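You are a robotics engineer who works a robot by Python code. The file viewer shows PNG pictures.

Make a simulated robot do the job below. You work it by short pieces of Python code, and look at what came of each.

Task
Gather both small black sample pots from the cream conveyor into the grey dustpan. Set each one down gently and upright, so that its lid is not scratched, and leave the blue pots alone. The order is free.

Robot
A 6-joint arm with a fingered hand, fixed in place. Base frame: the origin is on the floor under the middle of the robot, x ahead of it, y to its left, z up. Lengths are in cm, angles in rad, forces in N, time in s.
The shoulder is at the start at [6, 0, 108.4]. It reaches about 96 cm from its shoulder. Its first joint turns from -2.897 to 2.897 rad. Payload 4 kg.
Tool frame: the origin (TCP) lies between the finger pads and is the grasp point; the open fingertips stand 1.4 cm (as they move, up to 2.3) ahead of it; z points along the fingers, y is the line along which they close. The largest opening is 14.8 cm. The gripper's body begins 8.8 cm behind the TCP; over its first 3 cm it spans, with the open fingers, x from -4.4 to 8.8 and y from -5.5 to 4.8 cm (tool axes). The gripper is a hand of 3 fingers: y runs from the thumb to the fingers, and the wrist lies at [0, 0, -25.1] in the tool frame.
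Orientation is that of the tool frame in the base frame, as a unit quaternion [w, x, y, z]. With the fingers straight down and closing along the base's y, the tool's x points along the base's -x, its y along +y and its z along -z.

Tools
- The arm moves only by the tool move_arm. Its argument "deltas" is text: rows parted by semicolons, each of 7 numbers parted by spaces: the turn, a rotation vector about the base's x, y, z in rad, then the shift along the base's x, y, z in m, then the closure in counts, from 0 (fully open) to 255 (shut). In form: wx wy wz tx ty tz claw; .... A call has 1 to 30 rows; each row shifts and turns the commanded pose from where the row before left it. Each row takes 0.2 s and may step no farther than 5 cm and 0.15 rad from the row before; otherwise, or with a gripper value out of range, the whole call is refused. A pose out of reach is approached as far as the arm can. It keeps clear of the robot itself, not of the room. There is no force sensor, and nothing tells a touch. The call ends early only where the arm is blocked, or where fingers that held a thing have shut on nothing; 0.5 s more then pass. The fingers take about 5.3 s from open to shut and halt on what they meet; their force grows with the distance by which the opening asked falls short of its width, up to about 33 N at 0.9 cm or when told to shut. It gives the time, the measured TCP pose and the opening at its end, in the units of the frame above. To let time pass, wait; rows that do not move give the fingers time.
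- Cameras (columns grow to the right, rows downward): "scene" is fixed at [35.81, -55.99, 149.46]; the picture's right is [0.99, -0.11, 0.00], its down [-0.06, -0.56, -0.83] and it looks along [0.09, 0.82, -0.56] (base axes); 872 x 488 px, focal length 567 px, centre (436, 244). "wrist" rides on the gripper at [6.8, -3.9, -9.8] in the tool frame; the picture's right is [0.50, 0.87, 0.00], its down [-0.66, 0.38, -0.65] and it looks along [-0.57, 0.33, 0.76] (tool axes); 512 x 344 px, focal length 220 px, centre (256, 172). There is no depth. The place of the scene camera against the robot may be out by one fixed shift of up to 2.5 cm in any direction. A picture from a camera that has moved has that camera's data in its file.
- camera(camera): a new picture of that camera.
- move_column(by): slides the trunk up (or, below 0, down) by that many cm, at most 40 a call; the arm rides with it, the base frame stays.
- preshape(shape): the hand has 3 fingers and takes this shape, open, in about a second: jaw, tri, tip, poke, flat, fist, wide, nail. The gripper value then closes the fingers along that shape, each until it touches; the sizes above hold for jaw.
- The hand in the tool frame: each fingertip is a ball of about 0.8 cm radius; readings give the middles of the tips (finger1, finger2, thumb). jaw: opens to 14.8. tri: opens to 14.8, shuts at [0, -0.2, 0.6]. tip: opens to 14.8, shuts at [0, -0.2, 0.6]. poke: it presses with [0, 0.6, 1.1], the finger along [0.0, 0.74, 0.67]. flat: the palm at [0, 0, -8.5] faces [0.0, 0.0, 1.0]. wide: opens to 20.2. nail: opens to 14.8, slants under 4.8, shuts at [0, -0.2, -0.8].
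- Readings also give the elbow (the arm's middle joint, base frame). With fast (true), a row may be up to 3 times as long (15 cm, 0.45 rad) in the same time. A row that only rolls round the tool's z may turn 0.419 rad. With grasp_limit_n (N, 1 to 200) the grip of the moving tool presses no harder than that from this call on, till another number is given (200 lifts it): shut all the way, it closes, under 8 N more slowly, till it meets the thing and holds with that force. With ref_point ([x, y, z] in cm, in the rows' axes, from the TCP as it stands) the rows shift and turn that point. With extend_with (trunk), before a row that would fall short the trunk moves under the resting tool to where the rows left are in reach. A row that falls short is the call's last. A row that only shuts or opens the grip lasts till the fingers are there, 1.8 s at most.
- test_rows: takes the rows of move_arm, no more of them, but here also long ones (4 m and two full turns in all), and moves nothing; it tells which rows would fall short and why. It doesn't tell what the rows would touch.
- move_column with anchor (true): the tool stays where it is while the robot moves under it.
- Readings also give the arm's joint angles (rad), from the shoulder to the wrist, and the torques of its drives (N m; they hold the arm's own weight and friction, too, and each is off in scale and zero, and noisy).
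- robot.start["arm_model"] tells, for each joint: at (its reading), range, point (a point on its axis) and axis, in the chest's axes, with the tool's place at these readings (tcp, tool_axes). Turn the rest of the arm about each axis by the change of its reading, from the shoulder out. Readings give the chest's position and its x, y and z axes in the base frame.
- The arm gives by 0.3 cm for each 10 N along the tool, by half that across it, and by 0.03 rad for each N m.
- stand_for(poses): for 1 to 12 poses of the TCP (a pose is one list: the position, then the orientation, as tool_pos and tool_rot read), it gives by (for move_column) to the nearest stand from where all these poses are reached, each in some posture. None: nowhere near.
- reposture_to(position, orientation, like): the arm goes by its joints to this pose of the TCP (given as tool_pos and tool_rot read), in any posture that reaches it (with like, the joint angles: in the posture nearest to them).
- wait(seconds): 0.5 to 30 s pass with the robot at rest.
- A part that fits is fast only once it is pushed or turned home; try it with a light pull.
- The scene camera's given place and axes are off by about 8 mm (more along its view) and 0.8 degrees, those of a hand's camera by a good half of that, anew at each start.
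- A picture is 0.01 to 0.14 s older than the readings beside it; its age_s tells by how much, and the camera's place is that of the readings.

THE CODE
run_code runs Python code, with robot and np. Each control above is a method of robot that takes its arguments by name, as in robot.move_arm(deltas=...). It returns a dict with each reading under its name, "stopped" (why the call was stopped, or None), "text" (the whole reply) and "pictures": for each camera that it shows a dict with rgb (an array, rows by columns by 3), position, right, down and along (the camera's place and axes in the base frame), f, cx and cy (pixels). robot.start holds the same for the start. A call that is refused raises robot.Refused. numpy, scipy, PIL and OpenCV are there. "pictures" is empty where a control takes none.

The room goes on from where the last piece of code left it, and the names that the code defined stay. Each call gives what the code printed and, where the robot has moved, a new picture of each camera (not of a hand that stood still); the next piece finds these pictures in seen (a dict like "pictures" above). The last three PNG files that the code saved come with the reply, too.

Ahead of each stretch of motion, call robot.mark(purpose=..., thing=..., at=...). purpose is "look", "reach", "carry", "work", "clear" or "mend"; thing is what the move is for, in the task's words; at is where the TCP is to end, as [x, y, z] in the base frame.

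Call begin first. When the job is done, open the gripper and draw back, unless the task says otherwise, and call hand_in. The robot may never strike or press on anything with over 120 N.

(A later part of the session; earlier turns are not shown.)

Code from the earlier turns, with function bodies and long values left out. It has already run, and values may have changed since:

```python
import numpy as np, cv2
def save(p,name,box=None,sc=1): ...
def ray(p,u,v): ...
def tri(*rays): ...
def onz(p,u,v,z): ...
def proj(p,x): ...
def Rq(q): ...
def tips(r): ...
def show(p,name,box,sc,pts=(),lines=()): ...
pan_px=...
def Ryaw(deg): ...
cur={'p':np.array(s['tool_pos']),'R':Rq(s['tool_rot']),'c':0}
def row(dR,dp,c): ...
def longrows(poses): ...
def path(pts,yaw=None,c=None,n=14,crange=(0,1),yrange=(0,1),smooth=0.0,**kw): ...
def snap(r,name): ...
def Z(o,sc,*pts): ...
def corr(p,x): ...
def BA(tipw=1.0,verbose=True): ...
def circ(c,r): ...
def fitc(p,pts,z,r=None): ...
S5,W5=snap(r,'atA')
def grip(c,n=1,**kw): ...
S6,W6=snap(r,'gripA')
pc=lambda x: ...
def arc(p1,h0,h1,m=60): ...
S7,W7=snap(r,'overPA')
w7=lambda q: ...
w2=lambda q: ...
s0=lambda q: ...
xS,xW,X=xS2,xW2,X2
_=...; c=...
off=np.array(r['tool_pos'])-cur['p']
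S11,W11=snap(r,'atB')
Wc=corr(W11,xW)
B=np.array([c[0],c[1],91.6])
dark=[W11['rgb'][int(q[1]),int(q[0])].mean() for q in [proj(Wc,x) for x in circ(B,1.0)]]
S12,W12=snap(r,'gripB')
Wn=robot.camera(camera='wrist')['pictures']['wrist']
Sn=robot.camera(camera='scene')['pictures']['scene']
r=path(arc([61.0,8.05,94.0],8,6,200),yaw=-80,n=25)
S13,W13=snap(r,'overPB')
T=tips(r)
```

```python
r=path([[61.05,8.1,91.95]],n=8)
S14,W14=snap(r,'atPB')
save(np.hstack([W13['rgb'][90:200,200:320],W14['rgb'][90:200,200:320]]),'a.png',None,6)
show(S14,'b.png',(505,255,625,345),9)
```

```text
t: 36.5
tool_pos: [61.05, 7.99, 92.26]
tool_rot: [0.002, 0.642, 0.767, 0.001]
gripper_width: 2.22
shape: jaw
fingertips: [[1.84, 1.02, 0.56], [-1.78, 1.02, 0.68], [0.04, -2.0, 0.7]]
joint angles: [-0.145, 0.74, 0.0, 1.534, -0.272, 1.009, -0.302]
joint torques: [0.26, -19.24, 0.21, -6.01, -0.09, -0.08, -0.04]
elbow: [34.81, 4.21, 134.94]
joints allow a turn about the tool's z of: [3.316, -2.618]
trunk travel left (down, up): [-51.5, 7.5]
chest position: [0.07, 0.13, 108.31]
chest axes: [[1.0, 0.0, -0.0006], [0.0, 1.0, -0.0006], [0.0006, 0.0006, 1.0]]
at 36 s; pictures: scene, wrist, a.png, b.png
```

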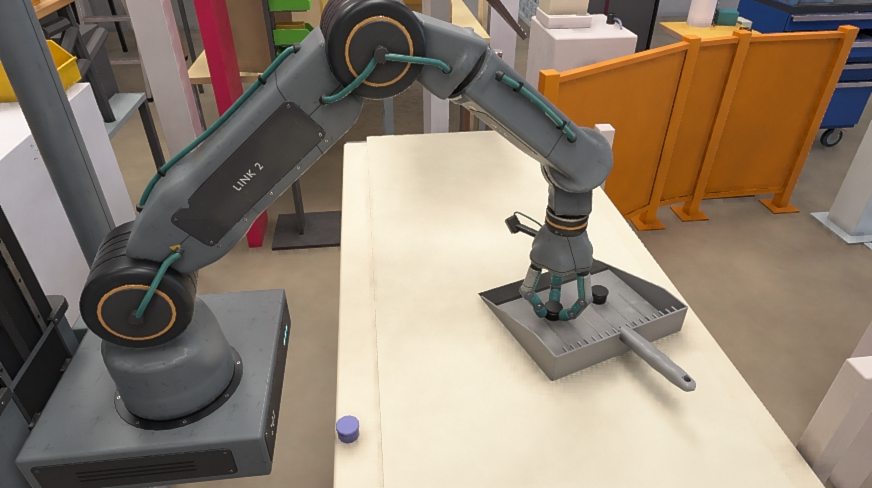

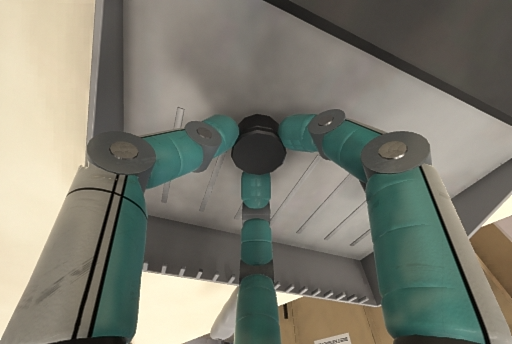

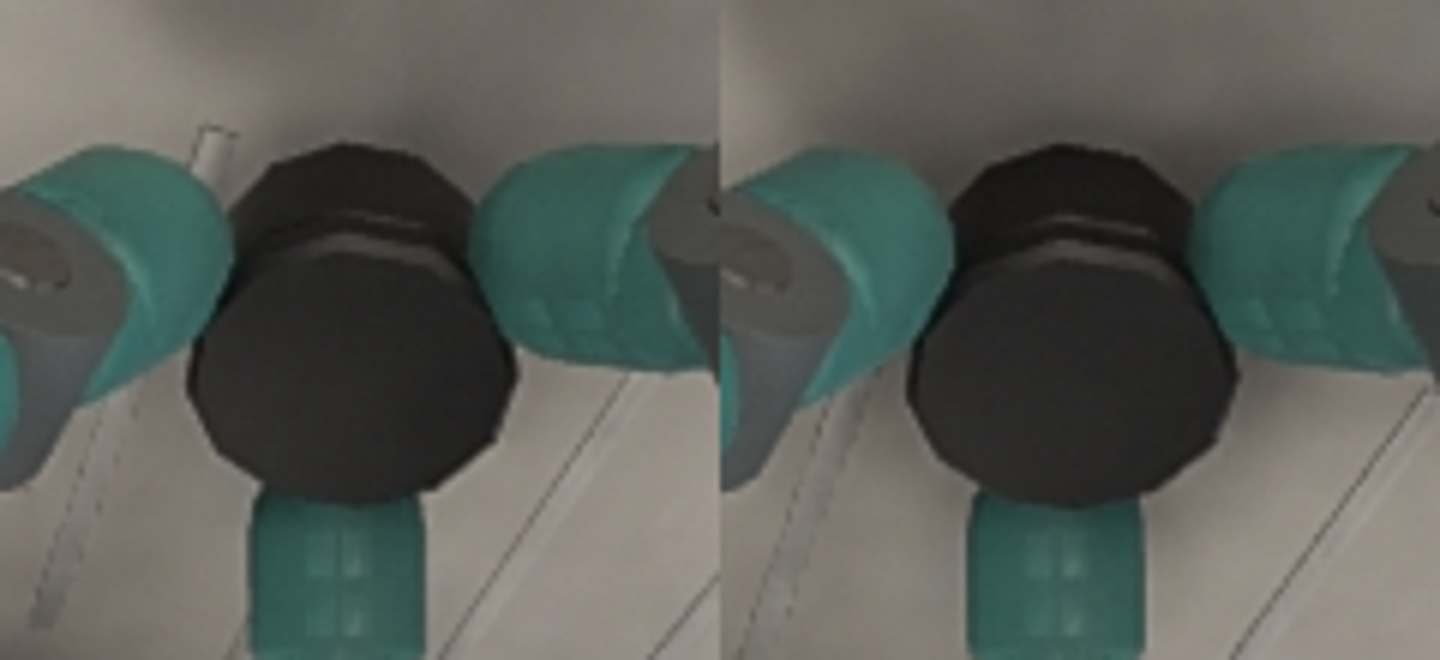

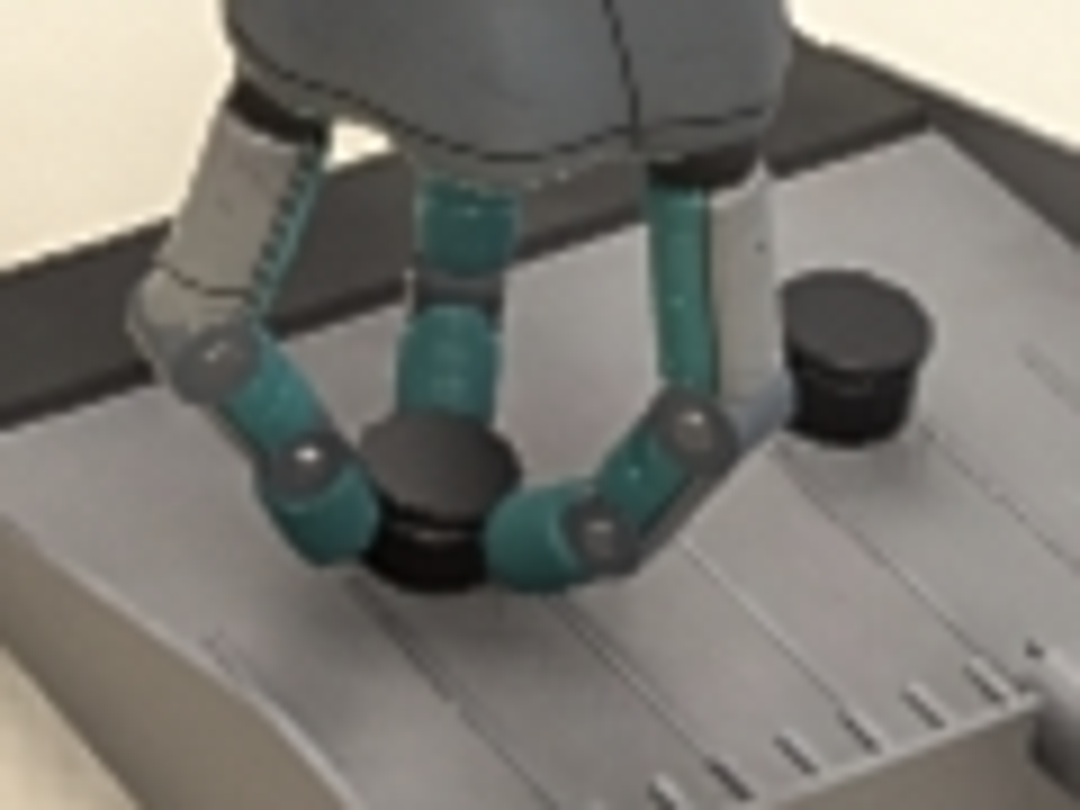

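```python
robot.mark(purpose='clear',thing='second black sample pot',at=[58,11,108])
r=grip(172)
S15,W15=snap(r,'relB')
save(np.hstack([W14['rgb'][90:200,200:320],W15['rgb'][90:200,200:320]]),'a.png',None,6)
show(S15,'b.png',(505,255,625,345),9)
```

```text
t: 37.6
tool_pos: [61.04, 8.08, 92.17]
tool_rot: [0.002, 0.642, 0.767, 0.001]
gripper_width: 4.84
shape: jaw
fingertips: [[2.82, 1.66, 0.6], [-2.85, 1.58, 0.61], [-0.06, -3.28, 0.62]]
joint angles: [-0.145, 0.74, 0.0, 1.538, -0.272, 1.004, -0.3]
joint torques: [0.49, -20.36, -0.22, -6.16, -0.09, -0.02, -0.1]
elbow: [34.81, 4.21, 134.94]
joints allow a turn about the tool's z of: [3.316, -2.618]
trunk travel left (down, up): [-51.5, 7.5]
chest position: [0.08, 0.13, 108.31]
chest axes: [[1.0, 0.0, -0.0007], [0.0, 1.0, -0.0006], [0.0007, 0.0006, 1.0]]
at 38 s; pictures: scene, wrist, a.png, b.png
```

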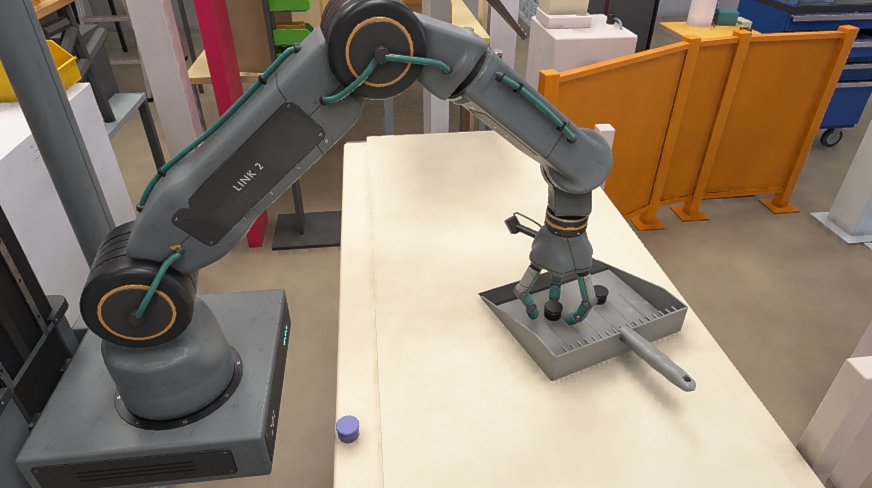

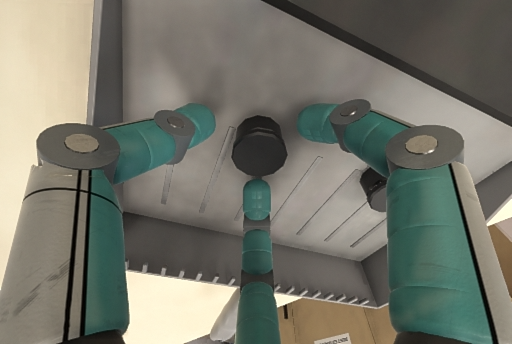

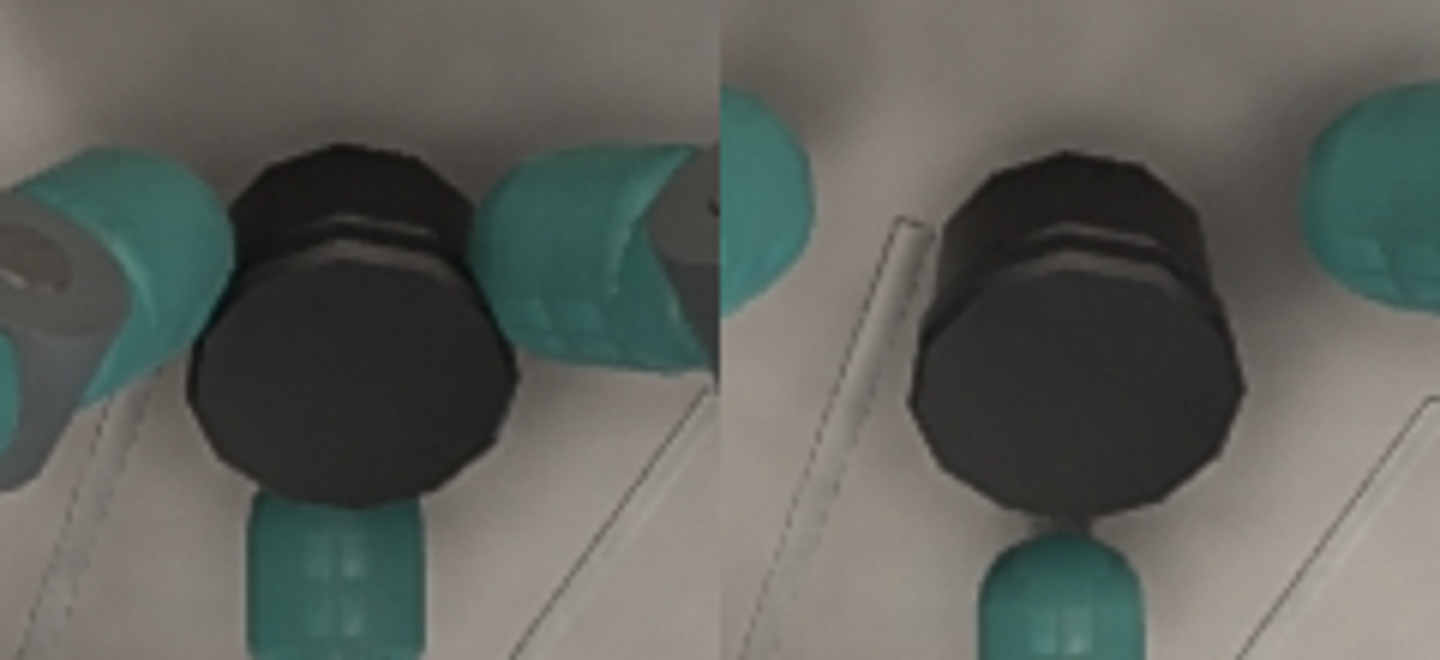

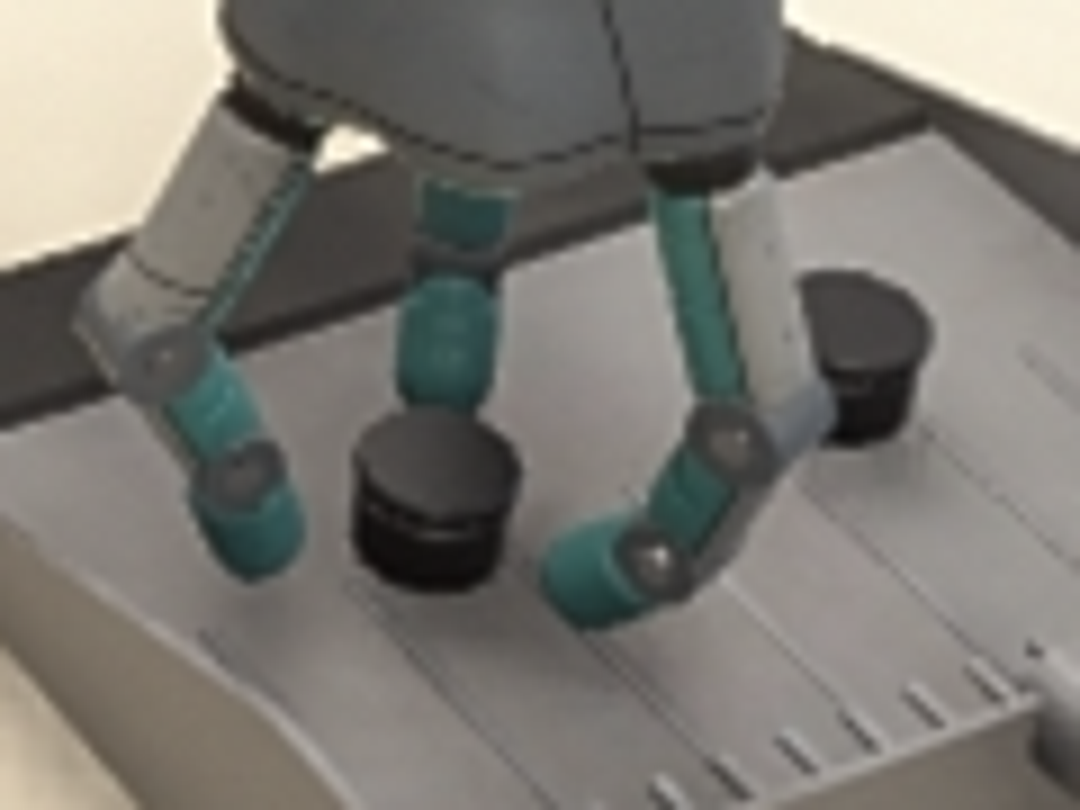

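```python
p0=cur['p'].copy();p1=np.array([58,11,108.]);pm=p0+[0,0,10]
pts=[(1-t)**2*p0+2*t*(1-t)*pm+t*t*p1 for t in np.linspace(0,1,40)[1:]]
r=path(pts,c=90,n=14,crange=(0.35,1))
S16,W16=snap(r,'end')
show(S16,'a.png',(465,245,705,400),5,[pan_px[k] for k in pan_px])
```

```text
t: 40.9
tool_pos: [58.06, 10.82, 108.21]
tool_rot: [0.002, 0.641, 0.768, 0.001]
gripper_width: 9.51
shape: jaw
fingertips: [[4.82, 2.84, 0.57], [-4.84, 2.8, 0.6], [-0.07, -5.65, 0.62]]
joint angles: [-0.206, 0.511, 0.0, 1.417, -0.414, 1.433, -0.382]
joint torques: [0.6, -17.75, 0.03, -7.5, -0.17, 0.01, -0.14]
elbow: [28.0, 4.84, 140.73]
joints allow a turn about the tool's z of: [3.316, -2.618]
trunk travel left (down, up): [-51.5, 7.5]
chest position: [0.06, 0.14, 108.31]
chest axes: [[1.0, 0.0, -0.0005], [0.0, 1.0, -0.0006], [0.0005, 0.0006, 1.0]]
at 41 s; pictures: scene, wrist, a.png
```

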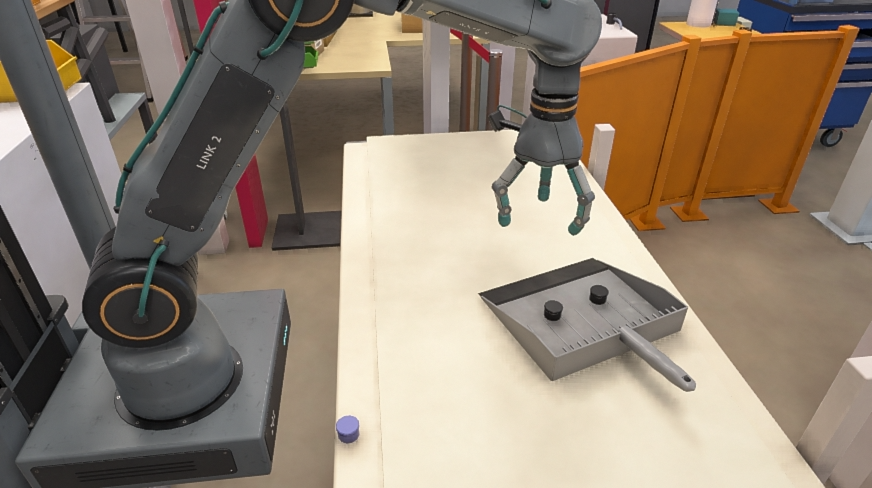

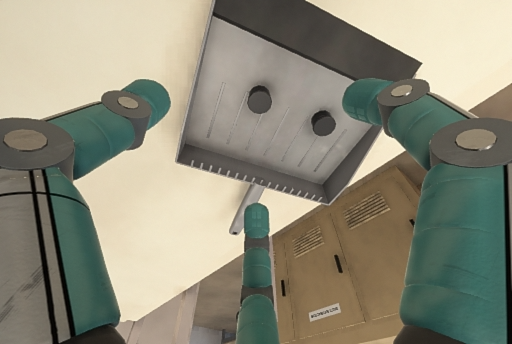

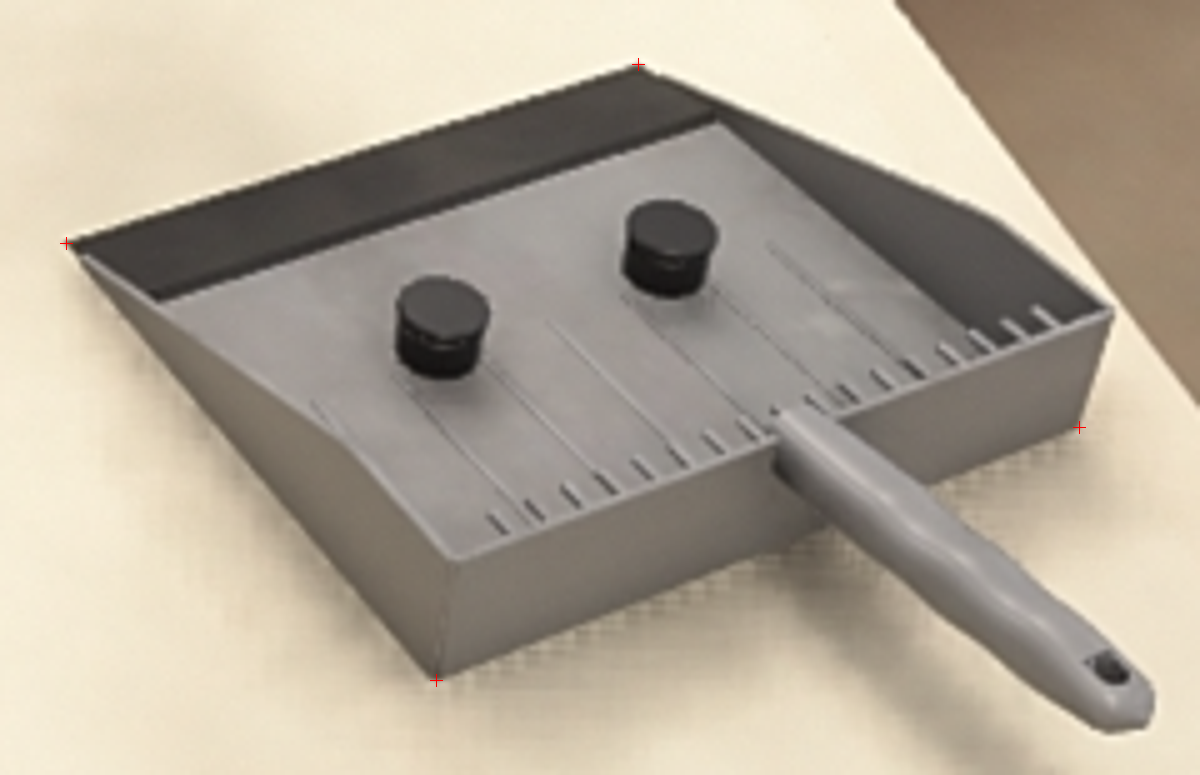

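Request:
hand_in()

```text
Handed in.
```

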